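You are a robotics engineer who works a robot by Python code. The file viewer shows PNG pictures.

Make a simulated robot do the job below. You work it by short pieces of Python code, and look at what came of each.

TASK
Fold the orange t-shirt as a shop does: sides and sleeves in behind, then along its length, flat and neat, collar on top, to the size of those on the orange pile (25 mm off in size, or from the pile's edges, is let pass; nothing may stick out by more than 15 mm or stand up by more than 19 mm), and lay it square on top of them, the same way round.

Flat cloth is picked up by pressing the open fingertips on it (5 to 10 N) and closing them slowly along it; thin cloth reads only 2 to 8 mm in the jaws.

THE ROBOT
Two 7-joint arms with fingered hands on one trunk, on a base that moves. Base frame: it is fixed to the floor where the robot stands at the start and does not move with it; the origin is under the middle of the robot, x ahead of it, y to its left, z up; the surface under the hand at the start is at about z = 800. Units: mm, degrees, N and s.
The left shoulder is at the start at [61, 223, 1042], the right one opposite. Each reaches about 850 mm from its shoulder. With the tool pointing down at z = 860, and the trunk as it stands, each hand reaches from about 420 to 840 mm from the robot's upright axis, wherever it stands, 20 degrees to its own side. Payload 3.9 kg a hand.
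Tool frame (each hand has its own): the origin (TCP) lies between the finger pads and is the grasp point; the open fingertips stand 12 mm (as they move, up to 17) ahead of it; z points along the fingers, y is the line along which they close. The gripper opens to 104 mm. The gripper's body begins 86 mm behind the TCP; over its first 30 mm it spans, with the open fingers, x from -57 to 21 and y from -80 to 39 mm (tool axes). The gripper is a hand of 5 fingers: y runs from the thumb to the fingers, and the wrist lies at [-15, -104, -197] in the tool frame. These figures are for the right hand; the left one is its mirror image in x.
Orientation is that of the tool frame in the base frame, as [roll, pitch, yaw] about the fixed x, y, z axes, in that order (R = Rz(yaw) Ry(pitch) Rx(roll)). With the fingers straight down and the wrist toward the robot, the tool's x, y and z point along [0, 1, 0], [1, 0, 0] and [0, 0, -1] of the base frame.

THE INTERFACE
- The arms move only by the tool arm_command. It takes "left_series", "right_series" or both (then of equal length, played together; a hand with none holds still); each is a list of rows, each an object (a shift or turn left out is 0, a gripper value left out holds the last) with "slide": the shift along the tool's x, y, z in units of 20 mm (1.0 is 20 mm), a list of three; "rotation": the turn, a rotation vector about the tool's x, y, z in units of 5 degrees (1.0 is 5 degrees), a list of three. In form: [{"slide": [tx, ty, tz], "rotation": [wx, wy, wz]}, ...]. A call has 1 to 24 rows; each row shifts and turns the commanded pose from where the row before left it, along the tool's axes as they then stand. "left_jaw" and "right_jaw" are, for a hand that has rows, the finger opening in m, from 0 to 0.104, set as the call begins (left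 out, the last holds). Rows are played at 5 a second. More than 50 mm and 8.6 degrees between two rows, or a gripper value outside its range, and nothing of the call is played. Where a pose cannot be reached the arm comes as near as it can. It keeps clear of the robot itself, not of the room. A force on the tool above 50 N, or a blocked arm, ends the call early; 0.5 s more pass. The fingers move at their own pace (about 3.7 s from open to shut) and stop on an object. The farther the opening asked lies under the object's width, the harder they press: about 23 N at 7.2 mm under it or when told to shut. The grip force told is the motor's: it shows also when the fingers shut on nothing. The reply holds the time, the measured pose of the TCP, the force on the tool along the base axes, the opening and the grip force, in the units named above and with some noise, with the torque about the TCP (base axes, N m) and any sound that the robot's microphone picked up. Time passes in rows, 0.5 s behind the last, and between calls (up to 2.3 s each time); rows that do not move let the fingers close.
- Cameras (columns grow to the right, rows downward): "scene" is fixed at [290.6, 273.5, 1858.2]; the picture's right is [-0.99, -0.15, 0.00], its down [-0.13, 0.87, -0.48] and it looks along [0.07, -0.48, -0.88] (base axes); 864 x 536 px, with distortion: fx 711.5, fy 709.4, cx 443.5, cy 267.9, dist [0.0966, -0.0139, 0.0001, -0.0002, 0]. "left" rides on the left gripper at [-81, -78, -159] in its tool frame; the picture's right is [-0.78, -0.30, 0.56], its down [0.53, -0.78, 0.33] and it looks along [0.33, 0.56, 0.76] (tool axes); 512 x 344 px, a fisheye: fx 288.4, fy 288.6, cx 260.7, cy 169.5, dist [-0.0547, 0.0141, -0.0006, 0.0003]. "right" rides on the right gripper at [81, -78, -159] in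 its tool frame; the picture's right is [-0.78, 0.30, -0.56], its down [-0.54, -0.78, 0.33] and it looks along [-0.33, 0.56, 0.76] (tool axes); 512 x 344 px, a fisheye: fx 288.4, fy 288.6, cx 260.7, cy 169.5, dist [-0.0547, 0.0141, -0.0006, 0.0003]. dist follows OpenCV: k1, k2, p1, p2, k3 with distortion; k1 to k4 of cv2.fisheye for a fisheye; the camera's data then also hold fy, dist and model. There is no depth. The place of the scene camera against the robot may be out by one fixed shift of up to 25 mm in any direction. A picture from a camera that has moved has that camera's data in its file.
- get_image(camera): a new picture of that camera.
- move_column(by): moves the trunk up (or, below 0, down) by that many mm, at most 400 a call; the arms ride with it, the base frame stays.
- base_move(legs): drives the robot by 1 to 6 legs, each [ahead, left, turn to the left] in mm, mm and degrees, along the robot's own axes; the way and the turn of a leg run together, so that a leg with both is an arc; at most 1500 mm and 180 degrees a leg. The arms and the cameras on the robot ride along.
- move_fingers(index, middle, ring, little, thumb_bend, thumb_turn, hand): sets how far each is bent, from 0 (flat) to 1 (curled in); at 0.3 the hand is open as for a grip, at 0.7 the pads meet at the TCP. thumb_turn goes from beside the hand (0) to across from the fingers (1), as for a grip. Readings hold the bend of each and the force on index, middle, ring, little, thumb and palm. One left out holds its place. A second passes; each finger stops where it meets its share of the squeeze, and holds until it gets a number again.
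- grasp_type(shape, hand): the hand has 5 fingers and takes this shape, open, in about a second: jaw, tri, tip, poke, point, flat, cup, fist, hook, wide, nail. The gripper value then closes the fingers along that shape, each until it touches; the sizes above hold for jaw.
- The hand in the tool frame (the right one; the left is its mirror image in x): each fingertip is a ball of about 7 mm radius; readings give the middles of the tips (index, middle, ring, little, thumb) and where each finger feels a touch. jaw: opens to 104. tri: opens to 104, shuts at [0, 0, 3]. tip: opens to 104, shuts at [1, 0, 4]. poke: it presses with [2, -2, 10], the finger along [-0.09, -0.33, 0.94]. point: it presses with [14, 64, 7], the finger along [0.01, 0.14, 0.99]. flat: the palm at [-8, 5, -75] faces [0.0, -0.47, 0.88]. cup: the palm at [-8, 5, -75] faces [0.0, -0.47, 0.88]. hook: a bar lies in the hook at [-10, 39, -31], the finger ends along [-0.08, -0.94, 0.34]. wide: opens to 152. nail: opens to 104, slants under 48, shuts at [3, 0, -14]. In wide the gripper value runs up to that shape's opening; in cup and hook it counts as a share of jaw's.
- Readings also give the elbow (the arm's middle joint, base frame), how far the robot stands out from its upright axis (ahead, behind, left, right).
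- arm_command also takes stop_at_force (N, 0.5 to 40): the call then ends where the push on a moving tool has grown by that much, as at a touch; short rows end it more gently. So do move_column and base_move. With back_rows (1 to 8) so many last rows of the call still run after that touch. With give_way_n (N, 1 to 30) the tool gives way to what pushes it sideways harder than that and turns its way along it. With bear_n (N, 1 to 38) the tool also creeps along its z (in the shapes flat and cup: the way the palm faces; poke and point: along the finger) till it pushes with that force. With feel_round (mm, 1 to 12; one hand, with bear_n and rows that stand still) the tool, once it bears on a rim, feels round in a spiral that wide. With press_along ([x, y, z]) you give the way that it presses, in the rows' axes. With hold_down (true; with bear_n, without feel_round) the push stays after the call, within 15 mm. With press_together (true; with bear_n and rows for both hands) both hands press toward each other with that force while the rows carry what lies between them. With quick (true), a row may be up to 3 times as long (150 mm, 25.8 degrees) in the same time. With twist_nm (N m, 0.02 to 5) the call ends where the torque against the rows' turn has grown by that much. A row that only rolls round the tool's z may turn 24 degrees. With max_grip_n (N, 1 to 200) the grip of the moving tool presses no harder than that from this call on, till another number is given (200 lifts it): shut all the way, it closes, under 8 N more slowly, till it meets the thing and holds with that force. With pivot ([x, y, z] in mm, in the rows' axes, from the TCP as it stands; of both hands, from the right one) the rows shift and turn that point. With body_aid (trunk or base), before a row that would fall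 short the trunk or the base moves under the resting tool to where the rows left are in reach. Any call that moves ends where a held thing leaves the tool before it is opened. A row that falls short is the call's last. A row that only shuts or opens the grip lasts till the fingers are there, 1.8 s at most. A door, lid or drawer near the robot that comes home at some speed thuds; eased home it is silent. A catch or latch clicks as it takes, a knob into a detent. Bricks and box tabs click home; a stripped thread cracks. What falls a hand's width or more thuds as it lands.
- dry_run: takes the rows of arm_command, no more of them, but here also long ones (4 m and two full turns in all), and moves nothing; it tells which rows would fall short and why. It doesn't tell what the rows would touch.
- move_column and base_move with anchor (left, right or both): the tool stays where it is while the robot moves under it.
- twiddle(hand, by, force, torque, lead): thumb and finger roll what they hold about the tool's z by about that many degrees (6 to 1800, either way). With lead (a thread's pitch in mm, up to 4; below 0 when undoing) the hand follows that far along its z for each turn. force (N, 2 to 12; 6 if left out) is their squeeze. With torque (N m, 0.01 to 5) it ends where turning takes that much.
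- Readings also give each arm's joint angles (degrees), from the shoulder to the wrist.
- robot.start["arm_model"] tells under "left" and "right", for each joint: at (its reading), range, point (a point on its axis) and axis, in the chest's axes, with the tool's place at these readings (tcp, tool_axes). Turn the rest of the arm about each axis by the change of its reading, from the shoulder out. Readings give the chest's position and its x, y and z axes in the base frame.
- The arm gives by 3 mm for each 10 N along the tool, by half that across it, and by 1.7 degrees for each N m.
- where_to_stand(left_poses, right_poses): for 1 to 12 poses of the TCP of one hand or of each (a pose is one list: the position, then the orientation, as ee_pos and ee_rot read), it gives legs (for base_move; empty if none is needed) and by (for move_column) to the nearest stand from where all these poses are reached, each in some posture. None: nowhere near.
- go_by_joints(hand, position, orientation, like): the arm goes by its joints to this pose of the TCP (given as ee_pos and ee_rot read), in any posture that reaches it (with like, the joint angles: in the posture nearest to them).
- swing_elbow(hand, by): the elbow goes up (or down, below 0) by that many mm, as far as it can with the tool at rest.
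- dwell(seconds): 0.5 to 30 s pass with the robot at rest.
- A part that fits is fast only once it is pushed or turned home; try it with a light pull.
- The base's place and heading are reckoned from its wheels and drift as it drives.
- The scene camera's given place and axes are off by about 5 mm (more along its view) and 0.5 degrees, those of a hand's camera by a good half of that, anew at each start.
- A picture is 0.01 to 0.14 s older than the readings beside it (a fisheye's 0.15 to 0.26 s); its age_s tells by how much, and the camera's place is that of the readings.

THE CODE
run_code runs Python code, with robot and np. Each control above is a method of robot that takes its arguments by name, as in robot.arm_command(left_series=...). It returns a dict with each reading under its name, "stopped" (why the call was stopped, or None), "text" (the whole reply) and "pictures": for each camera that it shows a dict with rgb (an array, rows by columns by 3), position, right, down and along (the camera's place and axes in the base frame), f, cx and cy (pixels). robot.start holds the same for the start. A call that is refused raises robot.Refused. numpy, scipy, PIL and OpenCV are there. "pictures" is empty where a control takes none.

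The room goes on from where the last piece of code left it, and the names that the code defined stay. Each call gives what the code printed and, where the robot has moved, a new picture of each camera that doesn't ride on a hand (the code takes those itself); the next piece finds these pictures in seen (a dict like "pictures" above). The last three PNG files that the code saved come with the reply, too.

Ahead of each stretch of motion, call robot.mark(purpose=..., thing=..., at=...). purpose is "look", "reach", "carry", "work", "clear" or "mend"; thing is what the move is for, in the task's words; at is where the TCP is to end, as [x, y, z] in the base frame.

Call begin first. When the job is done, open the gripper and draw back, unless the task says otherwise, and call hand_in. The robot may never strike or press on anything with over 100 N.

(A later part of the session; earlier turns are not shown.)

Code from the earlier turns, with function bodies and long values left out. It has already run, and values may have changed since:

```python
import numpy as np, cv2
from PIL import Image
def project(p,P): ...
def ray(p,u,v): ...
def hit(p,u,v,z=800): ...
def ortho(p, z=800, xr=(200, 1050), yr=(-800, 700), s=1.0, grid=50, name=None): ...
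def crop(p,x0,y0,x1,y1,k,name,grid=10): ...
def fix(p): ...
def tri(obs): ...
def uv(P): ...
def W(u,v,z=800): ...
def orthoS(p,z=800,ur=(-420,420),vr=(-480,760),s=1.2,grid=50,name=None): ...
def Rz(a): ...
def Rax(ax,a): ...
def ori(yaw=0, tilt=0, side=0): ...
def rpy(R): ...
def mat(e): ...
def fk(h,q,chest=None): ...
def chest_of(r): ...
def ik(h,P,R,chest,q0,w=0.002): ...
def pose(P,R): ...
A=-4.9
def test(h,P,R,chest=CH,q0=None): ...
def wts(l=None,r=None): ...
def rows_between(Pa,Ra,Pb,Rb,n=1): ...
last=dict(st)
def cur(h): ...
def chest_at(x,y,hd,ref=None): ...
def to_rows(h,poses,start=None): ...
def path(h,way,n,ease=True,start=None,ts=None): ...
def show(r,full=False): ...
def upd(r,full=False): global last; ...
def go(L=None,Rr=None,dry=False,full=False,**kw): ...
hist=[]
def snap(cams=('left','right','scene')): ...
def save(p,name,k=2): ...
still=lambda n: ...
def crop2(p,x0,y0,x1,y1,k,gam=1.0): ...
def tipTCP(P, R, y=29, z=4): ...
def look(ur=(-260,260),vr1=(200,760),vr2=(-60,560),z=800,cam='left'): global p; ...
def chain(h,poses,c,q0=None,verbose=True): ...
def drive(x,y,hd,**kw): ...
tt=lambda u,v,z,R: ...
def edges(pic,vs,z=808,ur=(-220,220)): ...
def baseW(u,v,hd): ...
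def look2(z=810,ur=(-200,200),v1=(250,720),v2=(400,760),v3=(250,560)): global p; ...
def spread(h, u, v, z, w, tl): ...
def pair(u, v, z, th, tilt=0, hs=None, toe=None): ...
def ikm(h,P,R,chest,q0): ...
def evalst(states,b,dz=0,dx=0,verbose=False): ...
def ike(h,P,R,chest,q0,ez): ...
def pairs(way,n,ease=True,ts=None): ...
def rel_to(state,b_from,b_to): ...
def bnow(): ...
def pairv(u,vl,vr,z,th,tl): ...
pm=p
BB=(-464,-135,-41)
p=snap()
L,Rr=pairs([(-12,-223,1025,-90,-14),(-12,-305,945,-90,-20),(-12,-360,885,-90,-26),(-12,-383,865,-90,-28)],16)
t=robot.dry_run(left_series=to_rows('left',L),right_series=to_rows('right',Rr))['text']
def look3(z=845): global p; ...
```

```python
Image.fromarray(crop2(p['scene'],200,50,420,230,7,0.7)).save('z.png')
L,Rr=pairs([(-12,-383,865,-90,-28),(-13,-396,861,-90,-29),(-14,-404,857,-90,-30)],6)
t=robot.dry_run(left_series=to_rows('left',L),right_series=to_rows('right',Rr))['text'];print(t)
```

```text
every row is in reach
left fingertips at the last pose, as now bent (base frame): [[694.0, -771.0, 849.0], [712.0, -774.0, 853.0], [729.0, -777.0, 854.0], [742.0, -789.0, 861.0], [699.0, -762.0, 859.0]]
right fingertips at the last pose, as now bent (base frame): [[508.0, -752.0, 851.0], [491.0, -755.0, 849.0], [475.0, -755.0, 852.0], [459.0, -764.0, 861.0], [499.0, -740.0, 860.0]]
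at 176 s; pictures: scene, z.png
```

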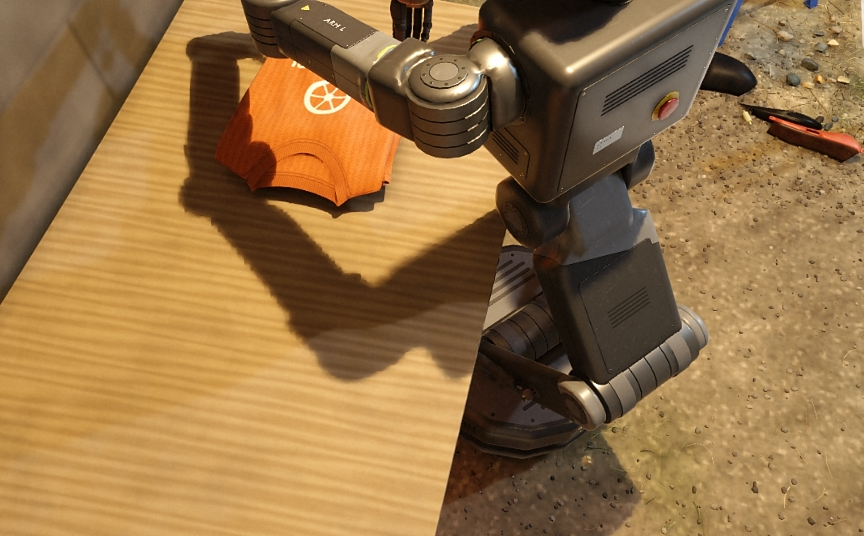

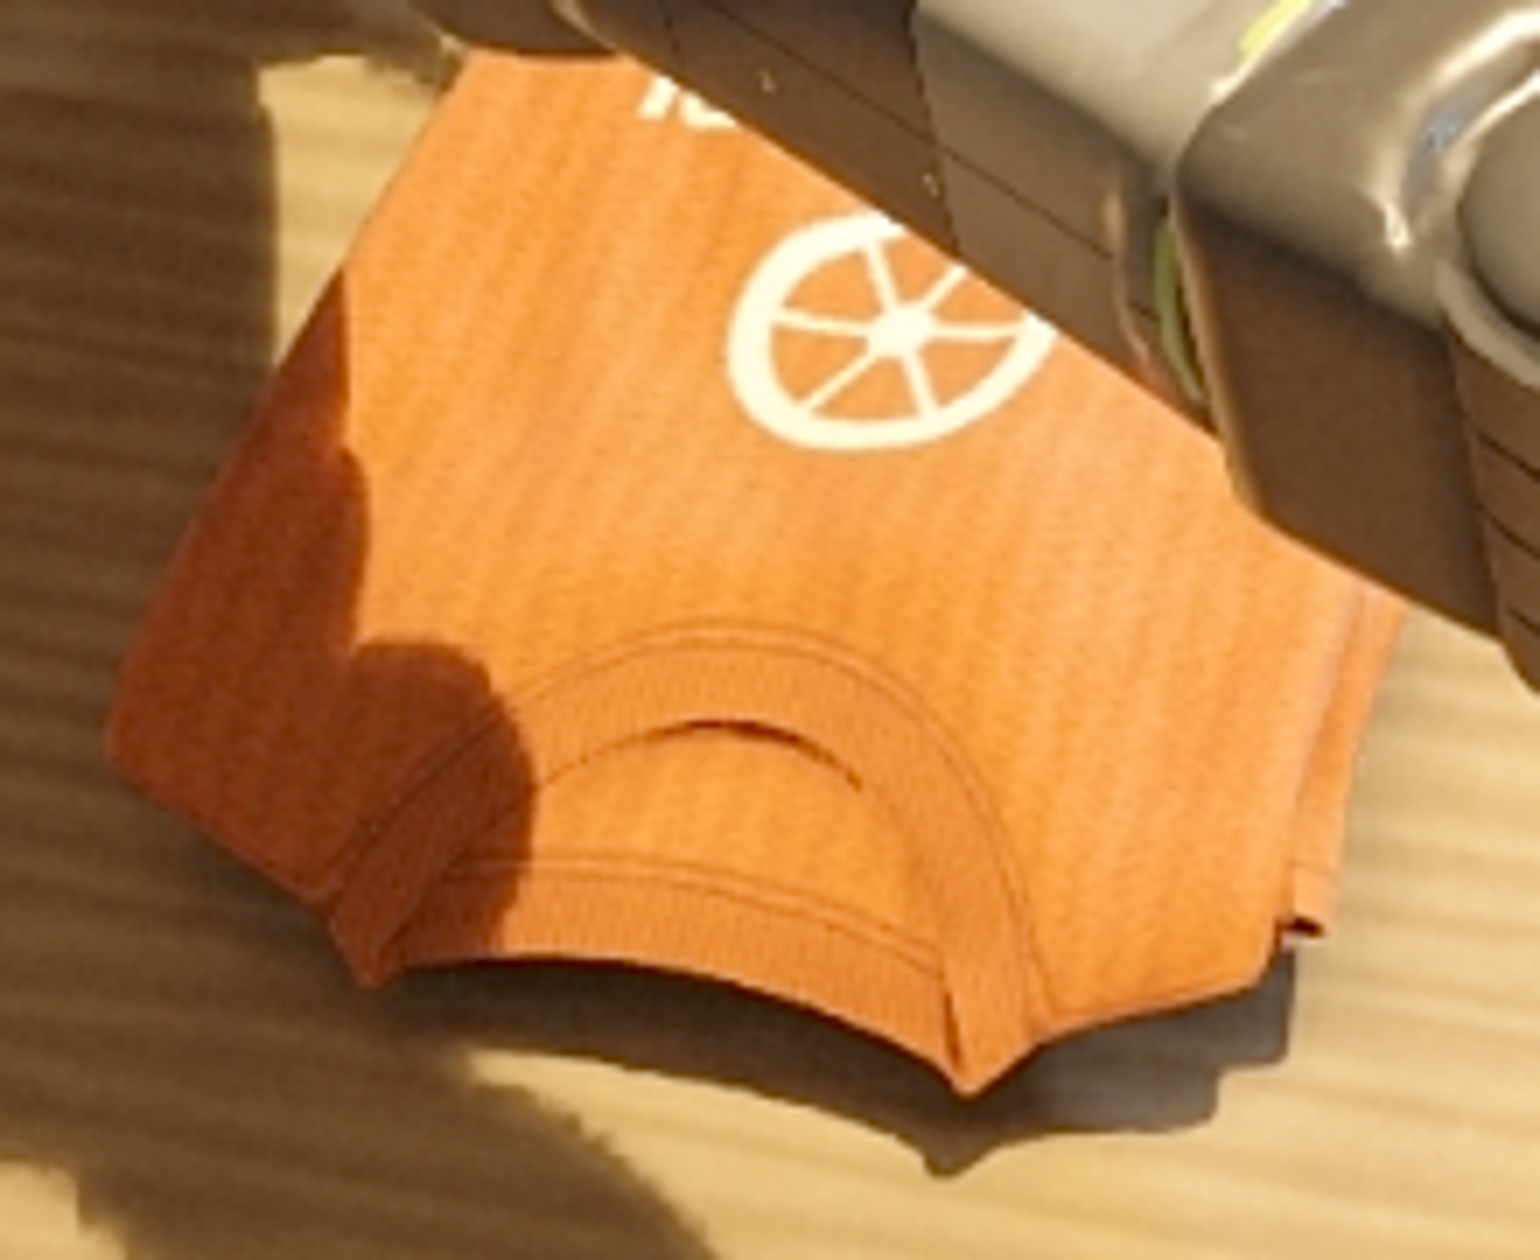

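```python
r=go(L,Rr)
robot.mark(purpose='clear',thing='orange t-shirt on the pile',at=[float(x) for x in pair(-14,-400,930,-90,-10)[0][0]])
L,Rr=pairs([(-14,-404,857,-90,-30),(-14,-416,858,-90,-20),(-14,-422,876,-90,-12),(-14,-400,930,-90,-10)],13,ease=False,ts=[0,.4,.68,1])
t=robot.dry_run(left_series=to_rows('left',L),right_series=to_rows('right',Rr))['text'];print(t)
if t.startswith('every row'):
    r=go(L,Rr,left_jaw=0.032,right_jaw=0.032);look3(850)
```

```text
t 177.8 stopped None base [179.9, -446.1, -45.9]
left uvz [  86.8 -403.9  858.1] rot [-150.9, 7.0, -17.1] F [0.0, 0.8, 0.7] w 0.0 grip 23.2 ff [0.0, 0.0, 0.1, 0.0, 0.0, 0.1] q [80.1, 2.4, -92.6, 15.0, 100.8, -78.5, -49.8]
right uvz [-115.3 -404.3  858.4] rot [-150.7, -7.2, 7.0] F [-0.4, 2.9, 2.9] w 0.0 grip 23.1 ff [0.0, 0.0, 0.2, 0.0, 0.0, 0.0] q [81.5, 16.7, -99.8, 91.2, 70.0, -74.4, 116.1]
every row is in reach
left fingertips at the last pose, as now bent (base frame): [[693.0, -771.0, 922.0], [713.0, -771.0, 926.0], [730.0, -774.0, 928.0], [743.0, -783.0, 939.0], [699.0, -759.0, 928.0]]
right fingertips at the last pose, as now bent (base frame): [[509.0, -749.0, 923.0], [491.0, -753.0, 922.0], [476.0, -751.0, 926.0], [460.0, -758.0, 938.0], [499.0, -735.0, 926.0]]
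t 181.2 stopped None base [179.9, -446.2, -45.9]
left uvz [  87.3 -400.1  928.9] rot [-170.1, 2.6, -18.7] F [-0.4, 0.0, -0.2] w 33.1 grip 0.0 ff [0.0, 0.0, 0.1, 0.0, 0.0, 0.0] q [85.3, 29.3, -90.3, 59.9, 104.9, -63.3, -36.3]
right uvz [-114.7 -400.2  928.6] rot [-170.2, -2.6, 8.9] F [0.0, 0.3, -0.4] w 33.4 grip 0.0 ff [0.0, 0.0, 0.0, 0.0, 0.0, 0.0] q [92.0, 8.5, -101.8, 97.9, 65.4, -92.4, 127.0]
at 181 s; pictures: scene, a.png, b.png, c.png
```

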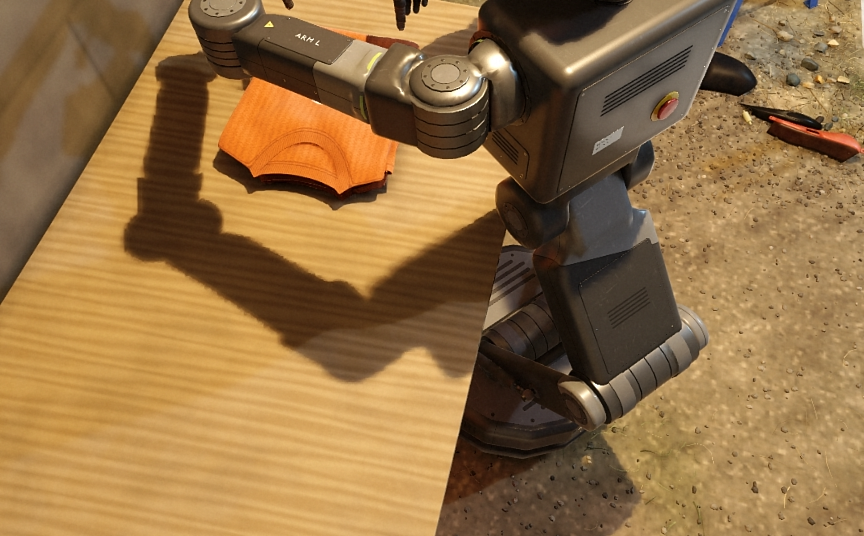

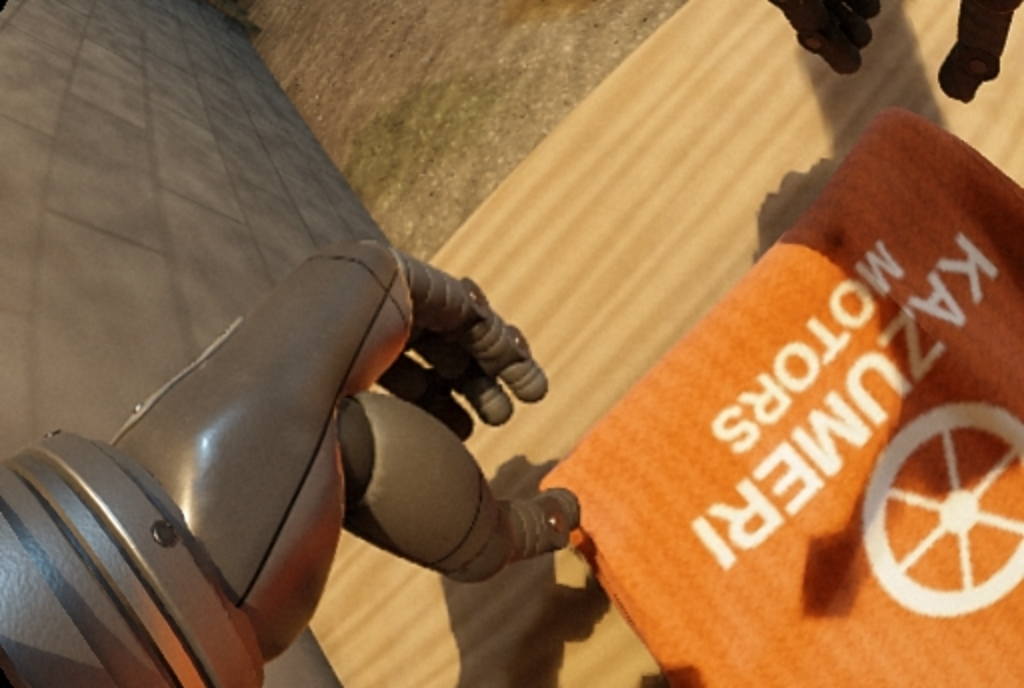

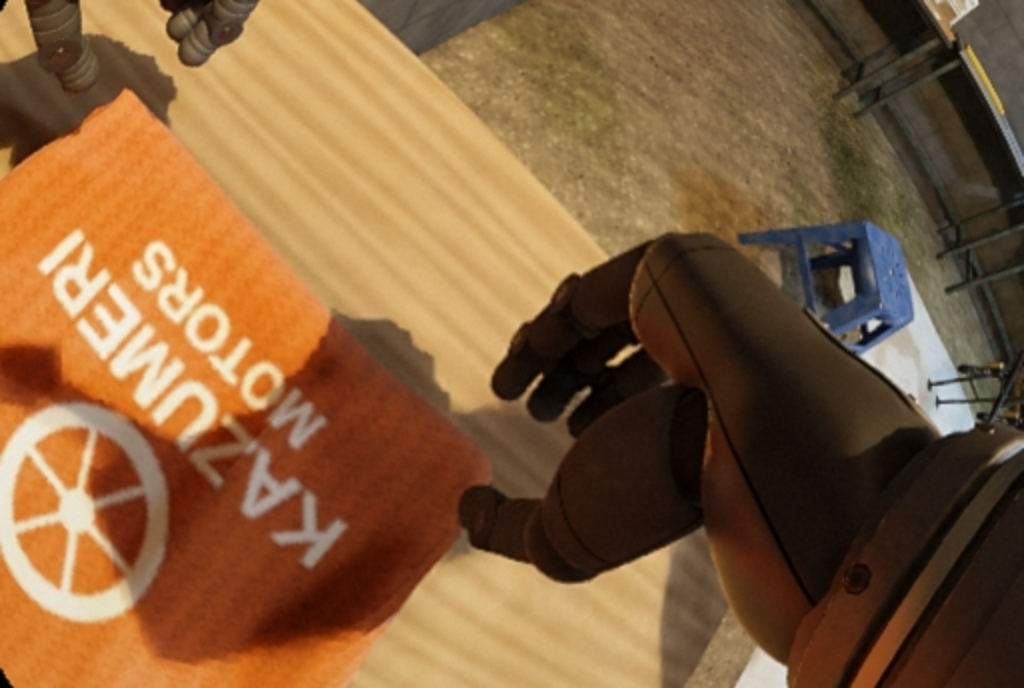

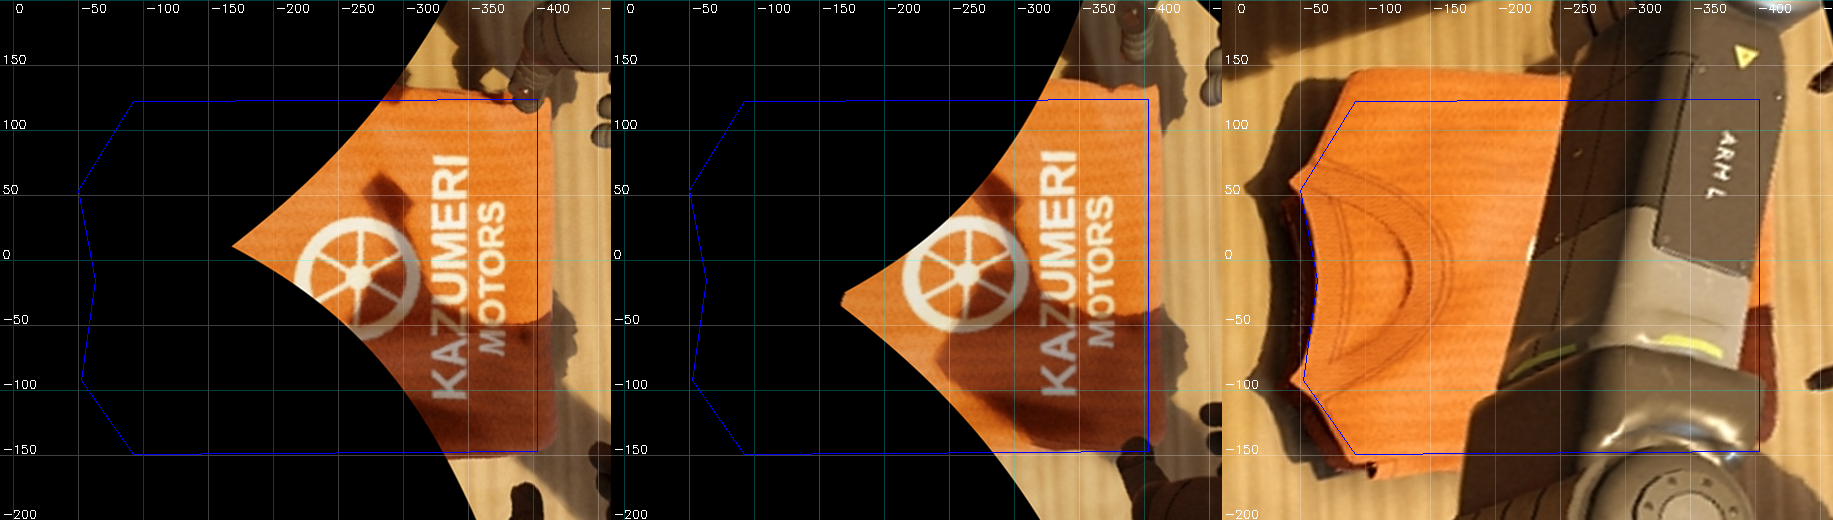

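```python
look3(848)
Image.fromarray(p['scene']['rgb']).resize((1728,1072),Image.BICUBIC).save('a.png')
Image.fromarray(np.hstack([p['left']['rgb'],p['right']['rgb']])).resize((1843,619),Image.BICUBIC).save('b.png')
print({k:v for k,v in last.items() if k not in('pictures','text')})
```

```text
{'stopped': None, 't': 181.2, 'left_ee_pos': [703.8, -764.6, 928.9], 'left_ee_rot': [-170.1, 2.6, -18.7], 'left_ft_force': [-0.4, 0.0, -0.2], 'left_torque': [-0.02, -0.05, 0.02], 'left_width': 33.1, 'left_finger_force': 0.0, 'left_shape': 'jaw', 'left_bend': [0.58, 0.58, 0.58, 0.58, 0.58, 1.0], 'left_finger forces': [0.0, 0.0, 0.1, 0.0, 0.0, 0.0], 'left_fingertips': [[-6.2, 22.8, 3.2], [10.5, 22.9, 3.9], [26.8, 24.9, 0.2], [42.4, 25.1, -11.9], [0.4, -23.9, 2.8]], 'left_joint angles': [85.3, 29.3, -90.3, 59.9, 104.9, -63.3, -36.3], 'left_elbow': [658.0, -417.0, 1172.0], 'right_ee_pos': [502.5, -747.4, 928.6], 'right_ee_rot': [-170.2, -2.6, 8.9], 'right_ft_force': [0.0, 0.3, -0.4], 'right_torque': [-0.04, -0.01, -0.01], 'right_width': 33.4, 'right_finger_force': 0.0, 'right_shape': 'jaw', 'right_bend': [0.58, 0.58, 0.58, 0.57, 0.57, 1.0], 'right_finger forces': [0.0, 0.0, 0.0, 0.0, 0.0, 0.0], 'right_fingertips': [[5.8, 22.3, 3.9], [-11.5, 23.1, 5.1], [-27.8, 22.8, -0.5], [-42.4, 26.1, -12.0], [0.0, -24.2, 2.4]], 'right_joint angles': [92.0, 8.5, -101.8, 97.9, 65.4, -92.4, 127.0], 'right_elbow': [236.0, -870.0, 1203.0], 'trunk travel left (down, up)': [-318.0, 73.0], 'robot x, y, heading': [179.9, -446.2, -45.9], 'stands out': [670.0, 360.0, 430.0, 310.0], 'chest position': [165.8, -432.0, 1202.9], 'chest axes': [[0.6933, -0.7203, -0.0239], [0.7205, 0.6935, -0.0008], [0.0171, -0.0166, 0.9997]], 'arm_model': {'left': {'at': [121.12, 47.74, -76.24, 121.03, 81.59, -96.96, 71.48], 'range':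 [[-66.0, 170.0], [-23.0, 147.0], [-147.0, 147.0], [2.0, 144.0], [-164.0, 164.0], [-115.0, 115.0], [-172.0, 172.0]], 'point': [[38.2, 153.8, 0.4], [38.2, 223.3, 0.3], [94.8, 296.0, 34.6], [236.5, 452.7, 126.0], [263.5, 367.6, 168.3], [289.1, 174.1, 232.9], [329.5, 174.1, 195.6]], 'axis': [[0.0, -1.0, 0.0002], [-0.5183, 0.0002, 0.8552], [-0.5751, -0.7402, -0.3484], [0.654, -0.1602, -0.7393], [-0.1246, 0.9412, -0.3142], [-0.6425, -0.3178, -0.6973], [-0.7354, 0.0, 0.6776]], 'slides': [False, False, False, False, False, False, False], 'tcp': [427.3, 159.1, 57.6], 'tool_axes': [[-0.0002, 1.0, -0.0002], [0.9838, 0.0002, 0.1795], [0.1795, -0.0002, -0.9838]]}, 'right': {'at': [130.63, 55.29, -78.93, 115.2, -90.97, 96.66, -120.5], 'range': [[-66.0, 170.0], [-23.0, 147.0], [-147.0, 147.0], [2.0, 144.0], [-164.0, 164.0], [-115.0, 115.0], [-172.0, 172.0]], 'point': [[38.2, -153.3, 0.4], [38.2, -222.8, 0.5], [80.6, -303.6, 37.0], [189.3, -480.9, 135.7], [226.0, -408.2, 191.6], [278.7, -232.3, 284.0], [319.1, -232.2, 246.7]], 'axis': [[0.0, -1.0, 0.0002], [0.6524, -0.0002, -0.7578], [0.4314, -0.822, 0.3717], [-0.7599, -0.1091, 0.6408], [0.2562, 0.8557, 0.4495], [-0.5845, 0.5076, -0.6331], [0.735, 0.0006, -0.6781]], 'slides': [False, False, False, False, False, False, False], 'tcp': [416.8, -217.1, 108.7], 'tool_axes': [[-0.0004, 1.0, 0.0004], [0.9839, 0.0003, 0.1789], [0.1789, 0.0005, -0.9839]]}}, "left joints allow a turn about the tool's z of": [30.0, -150.0], "right joints allow a turn about the tool's z of": [70.0, -90.0], 'left_mean force': [0.52, -1.12, 7.18], 'right_mean force': [-0.81, 0.47, 8.4], 'left_touch': [None, None, None, None, [-3.0, -28.2, 11.3]], 'right_touch': [None, None, None, None, [4.1, -28.4, 11.8]]}
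at 181 s; pictures: c.png, a.png, b.png
```

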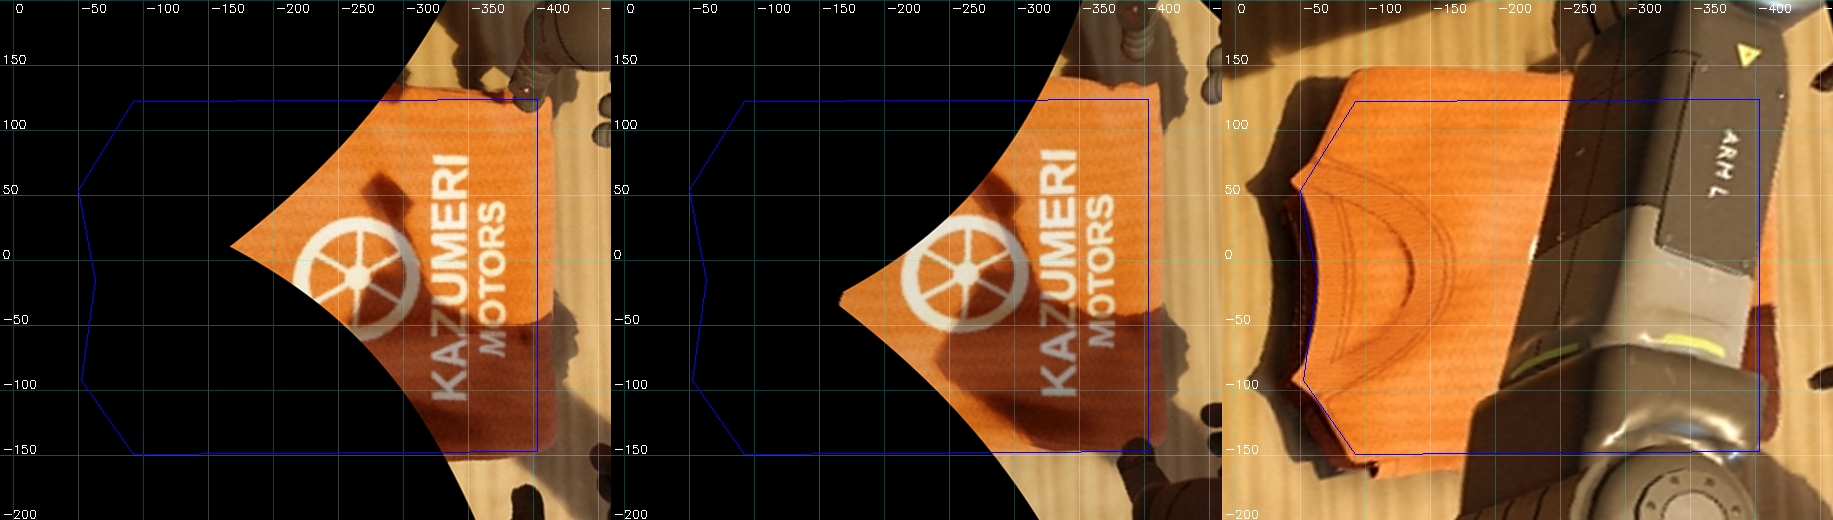

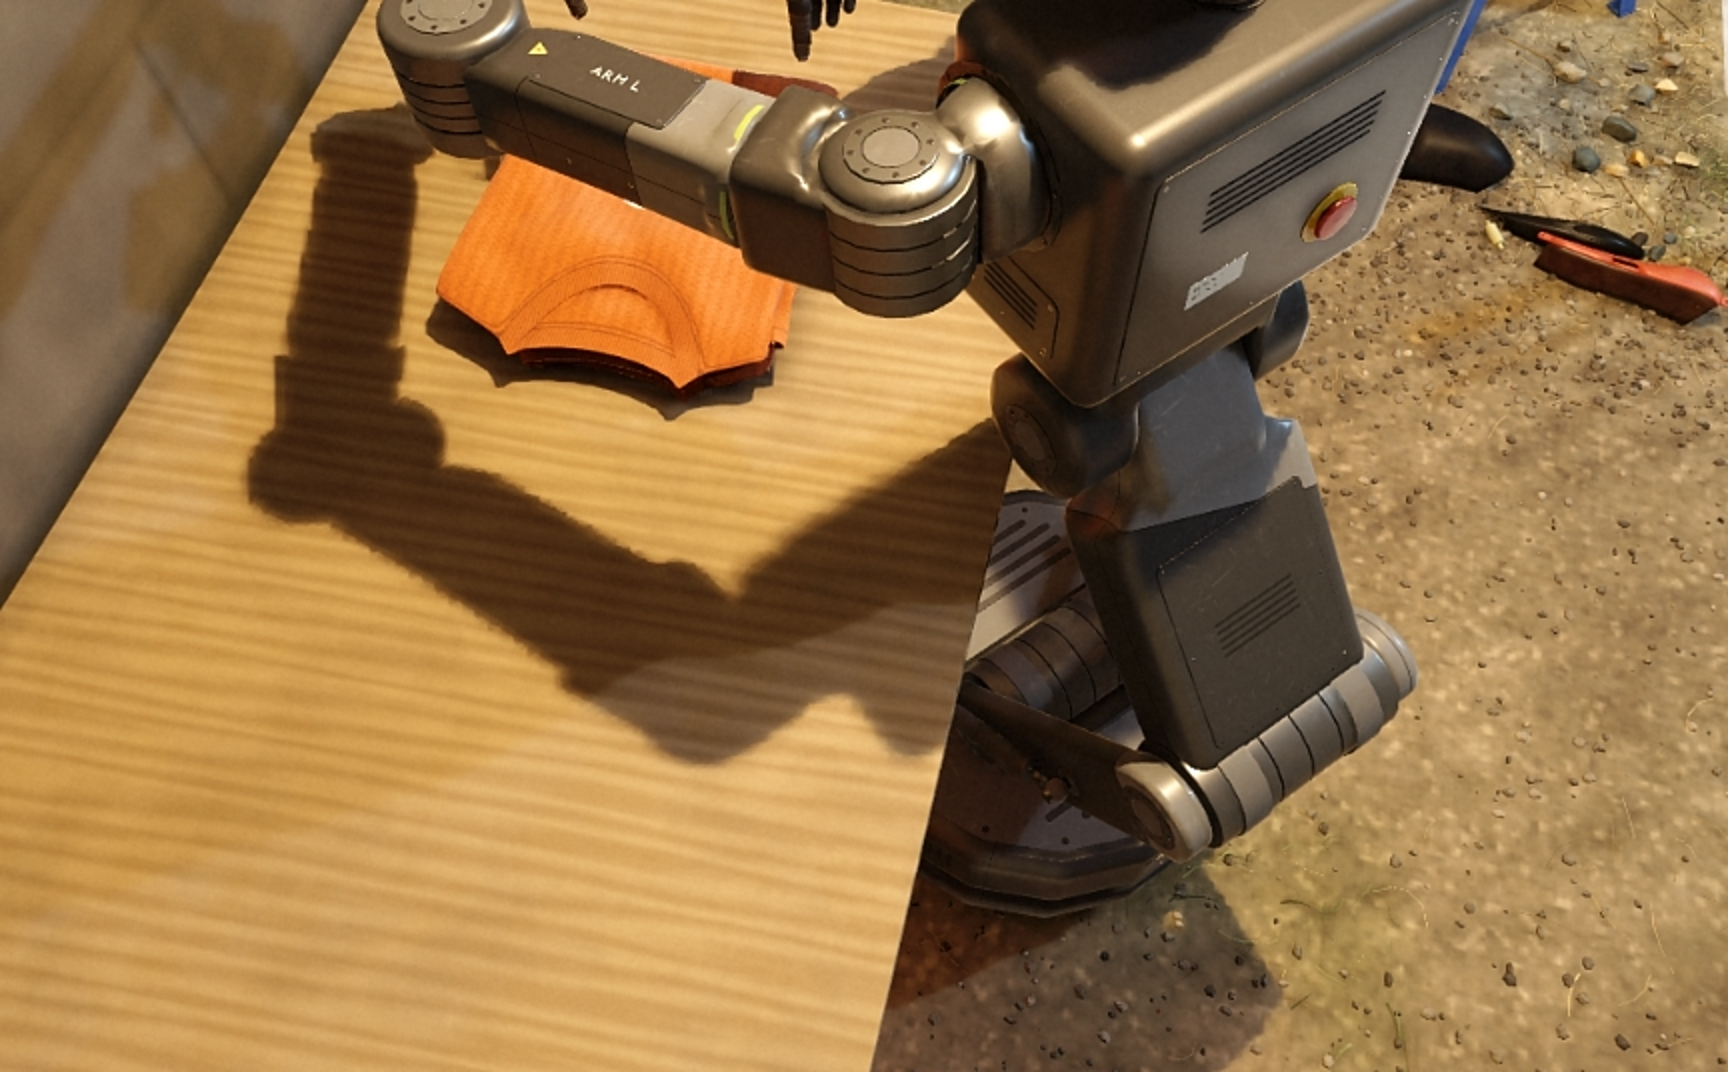

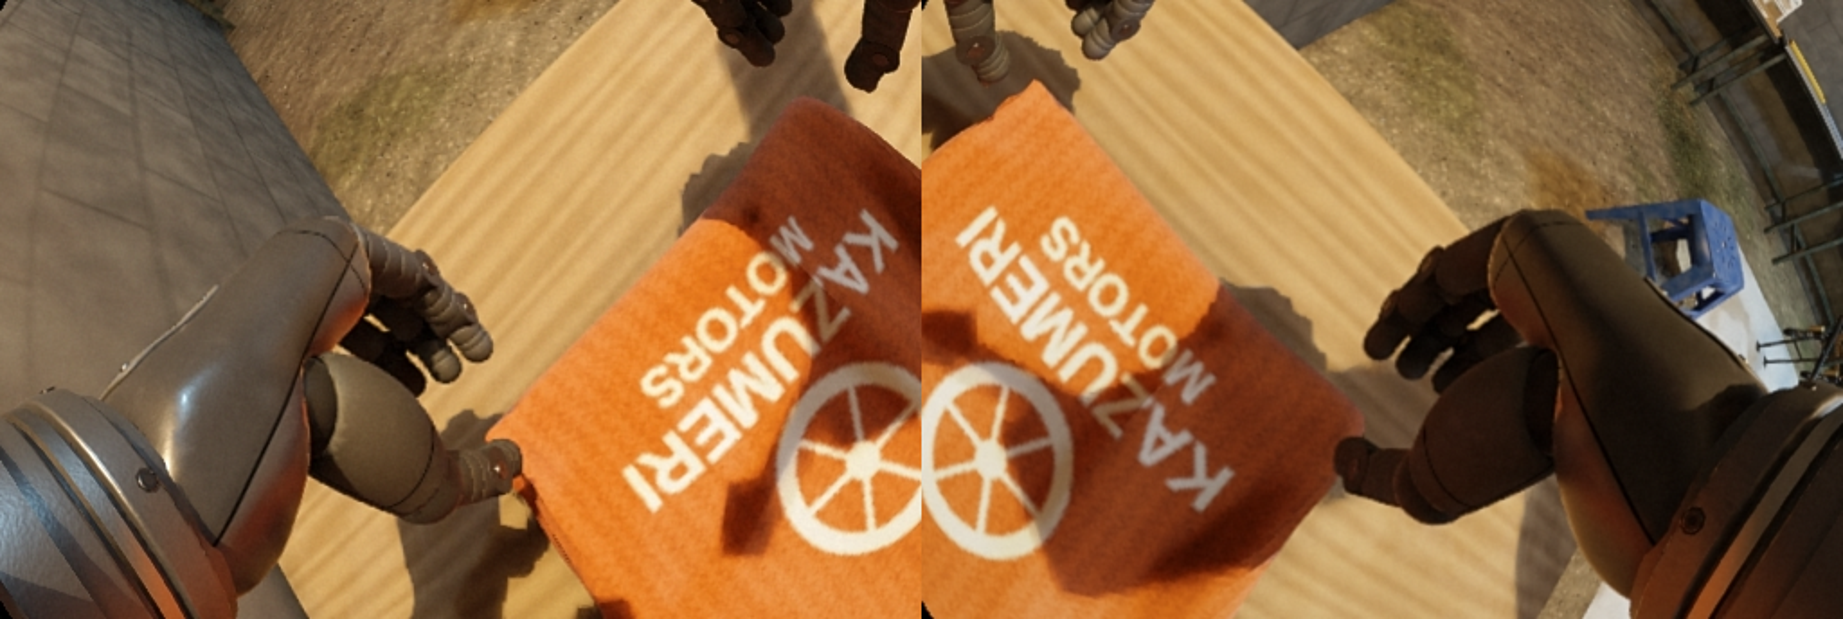

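```python
a=crop2(p['scene'],200,60,420,220,6,0.7);b=crop2(hist[0]['scene'],200,20,420,220,5,0.7)
Image.fromarray(a).save('a.png');Image.fromarray(b).save('b.png')
```

```text
at 181 s; pictures: a.png, b.png
```

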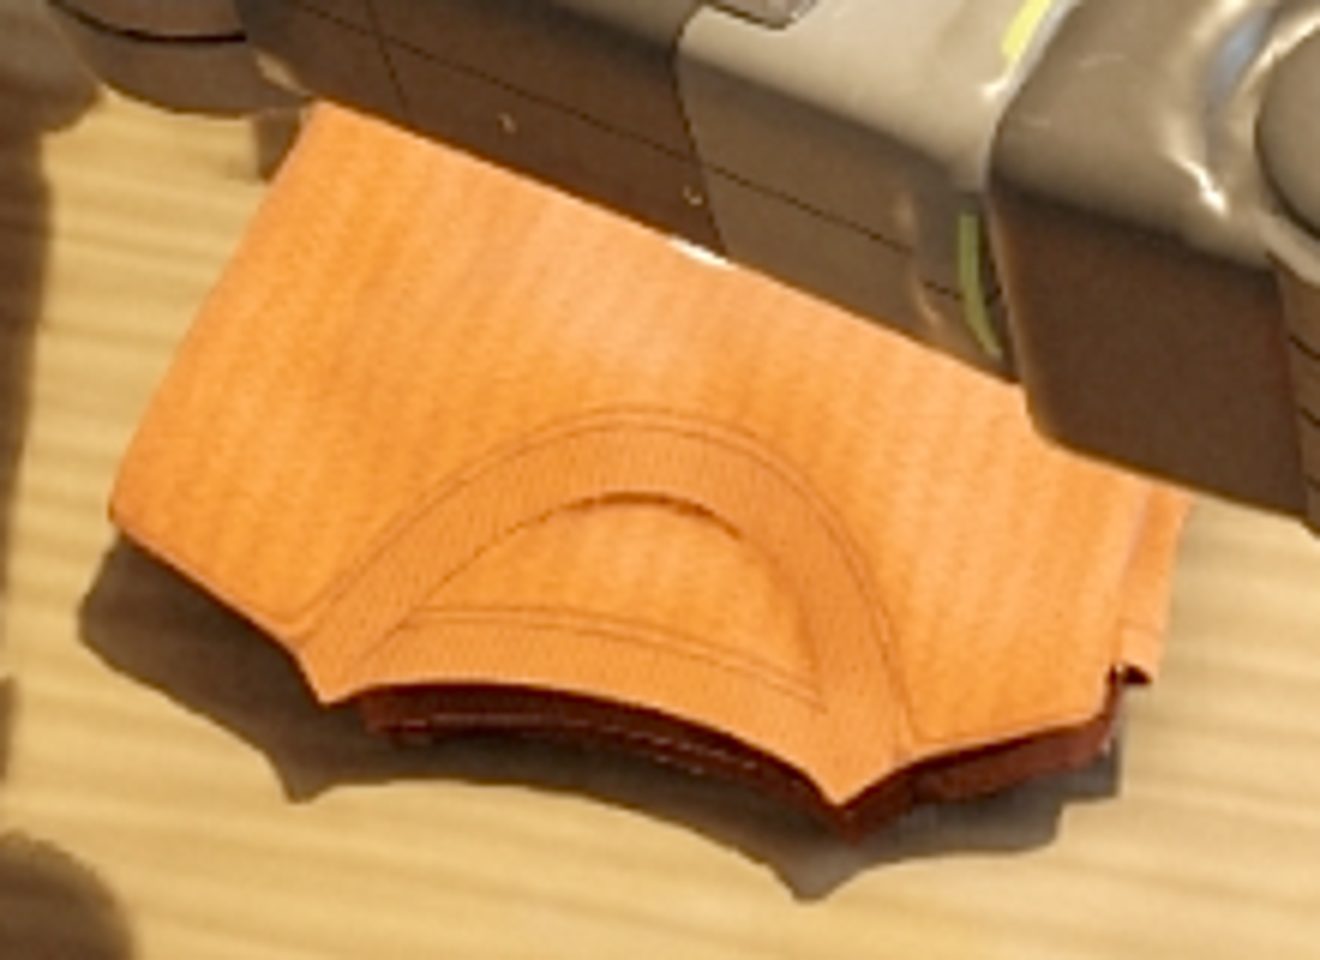

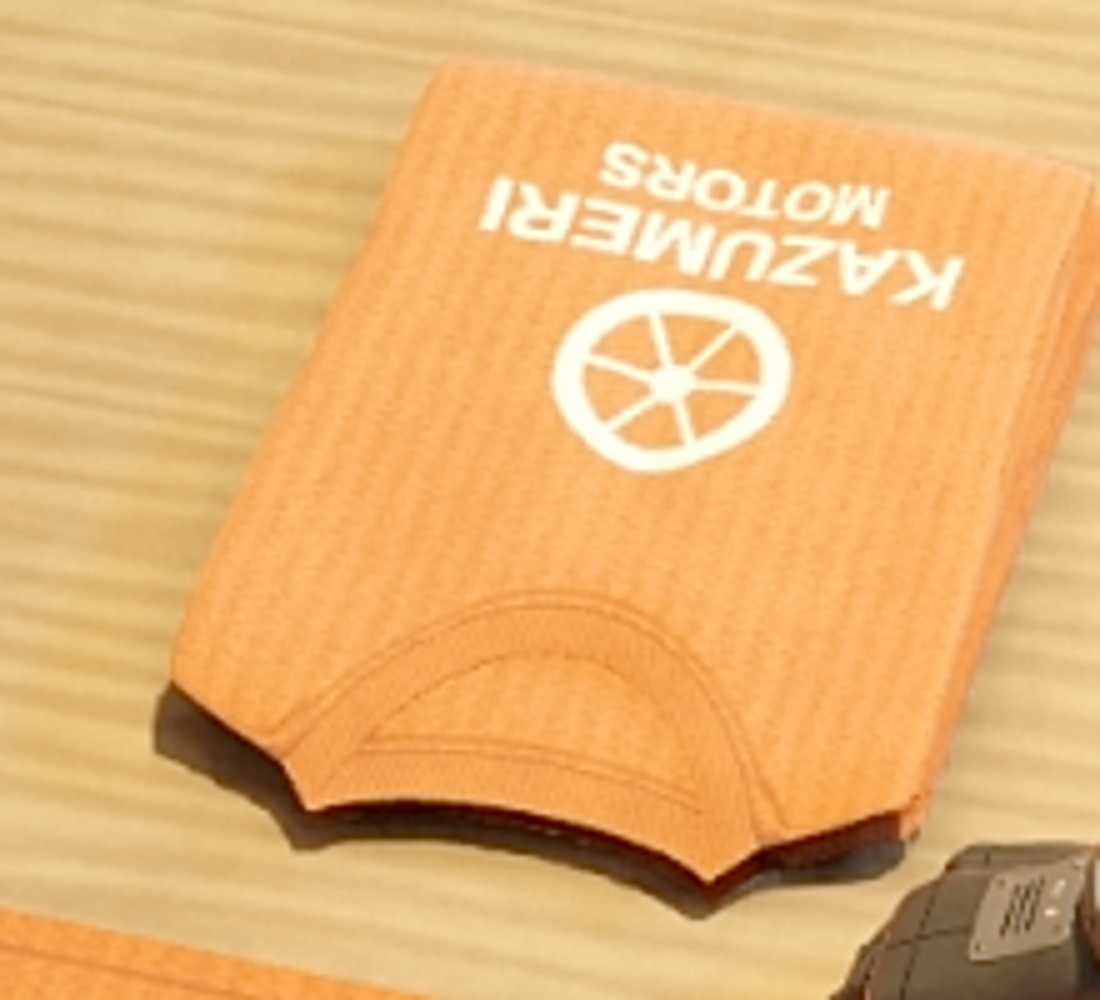

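```python
ps=fix(p['scene']);p0=fix(hist[0]['scene'])
_,_,pts=fk('left',last['left_joint angles'],chest_of(last))
print([uv(x) for x in pts])
se=hit(ps,705/2,690/2);sw=hit(ps,322/2,463/2)
print(uv(se),uv(sw))
for s,e in((se,pts[3]),(sw,pts[5])):
    d=(e-s);print(d/d[2])
sun=np.mean([(e-s)/(e-s)[2] for s,e in((se,pts[3]),(sw,pts[5]))],0)
def shtri(pp,a,b):
    S=hit(pp,*b);d=ray(pp,*a);o=np.array(pp['position'])
    t=np.linalg.lstsq(np.c_[d,-sun],S-o,rcond=None)[0]
    return uv(o+d*t[0]),np.round(np.linalg.norm(o+d*t[0]-S-sun*t[1]),1)
f6=lambda x,y:(200+x/6-.42,60+y/6-.42);f5=lambda x,y:(200+x/5-.4,20+y/5-.4)
for n,a,b in[('far tip',(328,702),(297,802)),('near tip',(838,803),(806,903)),('far sh',(112,520),(78,630)),('near sh',(1104,716),(1055,842)),('hem',(1153,682),(1118,795))]:
    print(n,shtri(ps,f6(*a),f6(*b)))
for n,a,b in[('far tip',(308,808),(298,850)),('near tip',(708,882),(695,920)),('far sh',(172,680),(155,745)),('near sh',(918,835),(902,862))]:
    print('pile',n,shtri(p0,f5(*a),f5(*b)))
```

```text
[array([-347.1,  -24.1, 1202.3]), array([-301.4,   28.2, 1202.1]), array([-205.5,    8.2, 1193.2]), array([  13.9,  -57.9, 1171.1]), array([  62.7, -143.2, 1161.1]), array([ 126.1, -337.8, 1141.9]), array([ 118. , -361.7, 1093. ])]
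[-184.3  201.9  800. ] [195.7  73.8 800. ]
[ 0.47221993 -0.7430647   1.        ]
[-0.30557522 -1.18211659  1.        ]
far tip (array([ 73.9, -61.1, 819.6]), np.float64(10.0))
near tip (array([-82.9, -61.1, 820.5]), np.float64(9.4))
far sh (array([ 158.8, -108.3,  821.2]), np.float64(11.6))
near sh (array([-151.7, -105.4,  826.4]), np.float64(13.9))
hem (array([-161.9, -122.4,  824. ]), np.float64(9.8))
pile far tip (array([ 63. , -60.3, 810.1]), np.float64(4.0))
pile near tip (array([-84.2, -63.5, 809.4]), np.float64(4.6))
pile far sh (array([127.1, -98.9, 815.5]), np.float64(7.0))
pile near sh (array([-150.3, -102.2,  806.7]), np.float64(5.6))
at 181 s; pictures: none, as the robot has not moved
```

```python
for s,e in((hit(ps,322/2,463/2),pts[3]),(hit(ps,370/2,140/2),pts[5])):
    d=(e-s);print(uv(s),d/d[2])
# fingertips of the right hand, seen by both hand cameras
Image.fromarray(np.hstack([crop2(p['left'],250,0,512,200,4,0.7),crop2(p['right'],0,0,200,200,4,0.7)])).save('a.png')
s=hit(ps,322/2,463/2);sun=(pts[3]-s)/(pts[3]-s)[2]
for n,a,b in[('far tip',(328,702),(297,802)),('near tip',(838,803),(806,903)),('far sh',(112,520),(78,630)),('near sh',(1104,716),(1055,842)),('hem',(1153,682),(1118,795))]:
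    print(n,shtri(ps,f6(*a),f6(*b)))
for n,a,b in[('far tip',(308,808),(298,850)),('near tip',(708,882),(695,920)),('far sh',(172,680),(155,745)),('near sh',(918,835),(902,862))]:
    print('pile',n,shtri(p0,f5(*a),f5(*b)))
```

```text
[195.7  73.8 800. ] [-0.51839943 -0.31156524  1.        ]
[ 301.3 -283.1  800. ] [-0.5243169  -0.11580039  1.        ]
far tip (array([ 65.2, -49.6, 837.7]), np.float64(3.8))
near tip (array([-88.3, -50.8, 836.8]), np.float64(6.6))
far sh (array([147.7, -94.9, 841. ]), np.float64(2.3))
near sh (array([-156.9,  -92.3,  845.7]), np.float64(7.7))
hem (array([-166. , -111.2,  840. ]), np.float64(9.3))
pile far tip (array([ 58.9, -54.7, 819. ]), np.float64(3.0))
pile near tip (array([-86.7, -58.8, 817. ]), np.float64(2.8))
pile far sh (array([119.8, -89.8, 829.2]), np.float64(3.2))
pile near sh (array([-151.9,  -98.4,  812.5]), np.float64(0.4))
at 181 s; pictures: a.png
```

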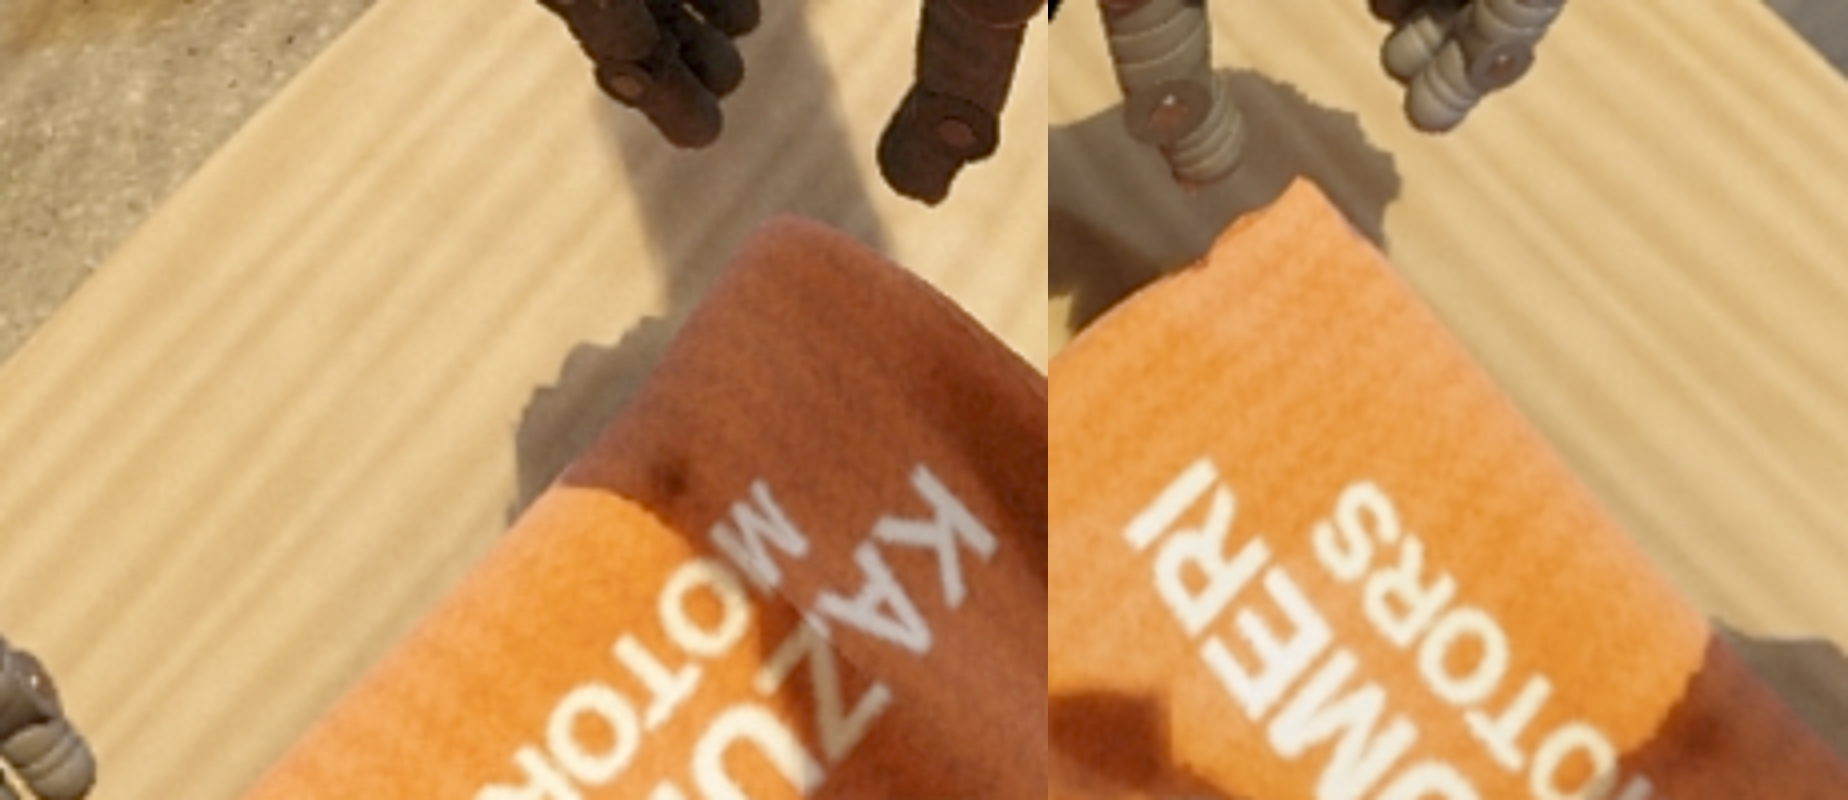

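```python
Am=np.zeros((3,3));bm=np.zeros(3)
prs=[(hit(ps,322/2,463/2),pts[3]),(hit(ps,370/2,140/2),pts[5]),(hit(ps,705/2,690/2),pts[1])]
for s,e in prs:
    d=(e-s)/np.linalg.norm(e-s);M=np.eye(3)-np.outer(d,d);Am+=M;bm+=M@s
LAMP=np.linalg.solve(Am,bm);print(uv(LAMP),[np.linalg.norm(np.cross(LAMP-s,(e-s)/np.linalg.norm(e-s))).round() for s,e in prs])
def shtri(pp,a,b):
    S=hit(pp,*b);d=ray(pp,*a);o=np.array(pp['position']);sun=(LAMP-S)/(LAMP-S)[2]
    t=np.linalg.lstsq(np.c_[d,-sun],S-o,rcond=None)[0]
    return uv(o+d*t[0]),np.round(np.linalg.norm(o+d*t[0]-S-sun*t[1]),1)
for n,a,b in[('far tip',(328,702),(297,802)),('near tip',(838,803),(806,903)),('far sh',(112,520),(78,630)),('near sh',(1104,716),(1055,842)),('hem',(1153,682),(1118,795))]:
    print(n,shtri(ps,f6(*a),f6(*b)))
for n,a,b in[('far tip',(308,808),(298,850)),('near tip',(708,882),(695,920)),('far sh',(172,680),(155,745)),('near sh',(918,835),(902,862))]:
    print('pile',n,shtri(p0,f5(*a),f5(*b)))
```

```text
[-724.5 -606.9 2720.1] [np.float64(18.0), np.float64(40.0), np.float64(25.0)]
far tip (array([ 64.2, -48.3, 839.7]), np.float64(1.3))
near tip (array([-89.1, -49.2, 839.3]), np.float64(1.6))
far sh (array([145.9, -92.7, 844.1]), np.float64(1.1))
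near sh (array([-158. ,  -89.5,  849.9]), np.float64(0.0))
hem (array([-167.2, -108.1,  844.5]), np.float64(2.4))
pile far tip (array([ 58.3, -54. , 820.2]), np.float64(1.6))
pile near tip (array([-87.1, -57.9, 818.3]), np.float64(0.5))
pile far sh (array([118.7, -88.3, 831.4]), np.float64(1.9))
pile near sh (array([-152.2,  -97.7,  813.6]), np.float64(1.8))
at 181 s; pictures: none, as the robot has not moved
```

```python
def seqik(h,way,b,dz,dx,q0,n=6,verbose=False):
    cp,C=chest_at(*baseW(*b));cp=cp+[0,0,dz]+Rz(b[2]+A)@[dx,0,0]
    q=np.array(q0,float);worst=99
    for a_,b_ in zip(way[:-1],way[1:]):
        for P,R in path(h,[b_],n,ease=False,start=a_):
            q,e,m=ikm(h,P,R,(cp,C),q);worst=min(worst,m-e)
        if verbose: print(h,uv(P),q.round(),round(e,1),round(m),uv(fk(h,q,(cp,C))[2][3]).round())
    return round(worst)
def ride(h,b):
    bx,by,bh=last['robot x, y, heading'];x,y,hd=baseW(*b);P,R=cur(h)
    return Rz(hd-bh)@(P-[bx,by,0])+[x,y,0],Rz(hd-bh)@R
for b in[(-470,-200,0),(-470,-200,10),(-470,-150,10),(-470,-200,20),(-500,-150,20)]:
  for dz,dx in[(0,0),(-75,25),(-150,43)]:
    s0=ride('right',b);s0=(s0[0]+[0,0,dz]+Rz(b[2]+A)@[dx,0,0],s0[1])
    wf=[s0,(W(115,-125,850),ori(A,-10)),(W(115,-260,850),ori(A,-10))]
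    wn=[s0,(W(-140,-120,850),ori(A,10))]
    s1=ride('left',b);s1=(s1[0]+[0,0,dz]+Rz(b[2]+A)@[dx,0,0],s1[1])
    wl=[s1,(W(90,-10,850),ori(A-65,30))]
    print(b,dz,uv(s0[0]),uv(s1[0]),seqik('right',wf,b,dz,dx,last['right_joint angles'],3),seqik('right',wn,b,dz,dx,last['right_joint angles'],3),seqik('left',wl,b,dz,dx,last['left_joint angles'],3))
```

```text
(-470, -200, 0) 0 [ -29.2 -177.9  928.6] [123.2 -45.4 928.9] 17 17 25
(-470, -200, 0) -75 [  -4.2 -177.9  853.6] [148.2 -45.4 853.9] 22 13 34
(-470, -200, 0) -150 [  13.8 -177.9  778.6] [166.2 -45.4 778.9] 25 13 32
(-470, -200, 10) 0 [ -39.7 -101.7  928.6] [ 87.4  55.3 928.9] 32 18 34
(-470, -200, 10) -75 [-15.1 -97.4 853.6] [112.   59.7 853.9] 30 16 40
(-470, -200, 10) -150 [  2.6 -94.3 778.6] [129.7  62.8 778.9] 27 12 38
(-470, -150, 10) 0 [-39.7 -51.7 928.6] [ 87.4 105.3 928.9] 32 17 38
(-470, -150, 10) -75 [-15.1 -47.4 853.6] [112.  109.7 853.9] 29 8 43
(-470, -150, 10) -150 [  2.6 -44.3 778.6] [129.7 112.8 778.9] 27 2 43
(-470, -200, 20) 0 [-63.3 -28.5 928.6] [ 34.6 148.2 928.9] 31 16 15
(-470, -200, 20) -75 [-39.8 -20.  853.6] [ 58.1 156.8 853.9] 28 11 39
(-470, -200, 20) -150 [-22.9 -13.8 778.6] [ 75.  162.9 778.9] 27 6 40
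(-500, -150, 20) 0 [-93.3  21.5 928.6] [  4.6 198.2 928.9] 31 15 -4
(-500, -150, 20) -75 [-69.8  30.  853.6] [ 28.1 206.8 853.9] 29 4 35
(-500, -150, 20) -150 [-52.9  36.2 778.6] [ 45.  212.9 778.9] 27 -7 41
at 181 s; pictures: none, as the robot has not moved
```

```python
RL=ori(A-106,-10)
P1=path('left',[(W(205,-260,930),RL)],7)
P2=path('left',[(W(222,-100,930),RL)],7,start=P1[-1])
go(L=P1+P2,dry=True)
for P_,R_ in(P1[-1],P2[-1]): print(uv(P_+R_@[-81,-78,-159]))
```

```text
every row is in reach
left fingertips at the last pose, as now bent (base frame): [[849.0, -496.0, 924.0], [865.0, -502.0, 923.0], [879.0, -510.0, 926.0], [892.0, -518.0, 938.0], [871.0, -455.0, 932.0]]
[ 140.7 -190.4 1100.1]
[ 157.7  -30.4 1100.1]
at 181 s; pictures: scene
```

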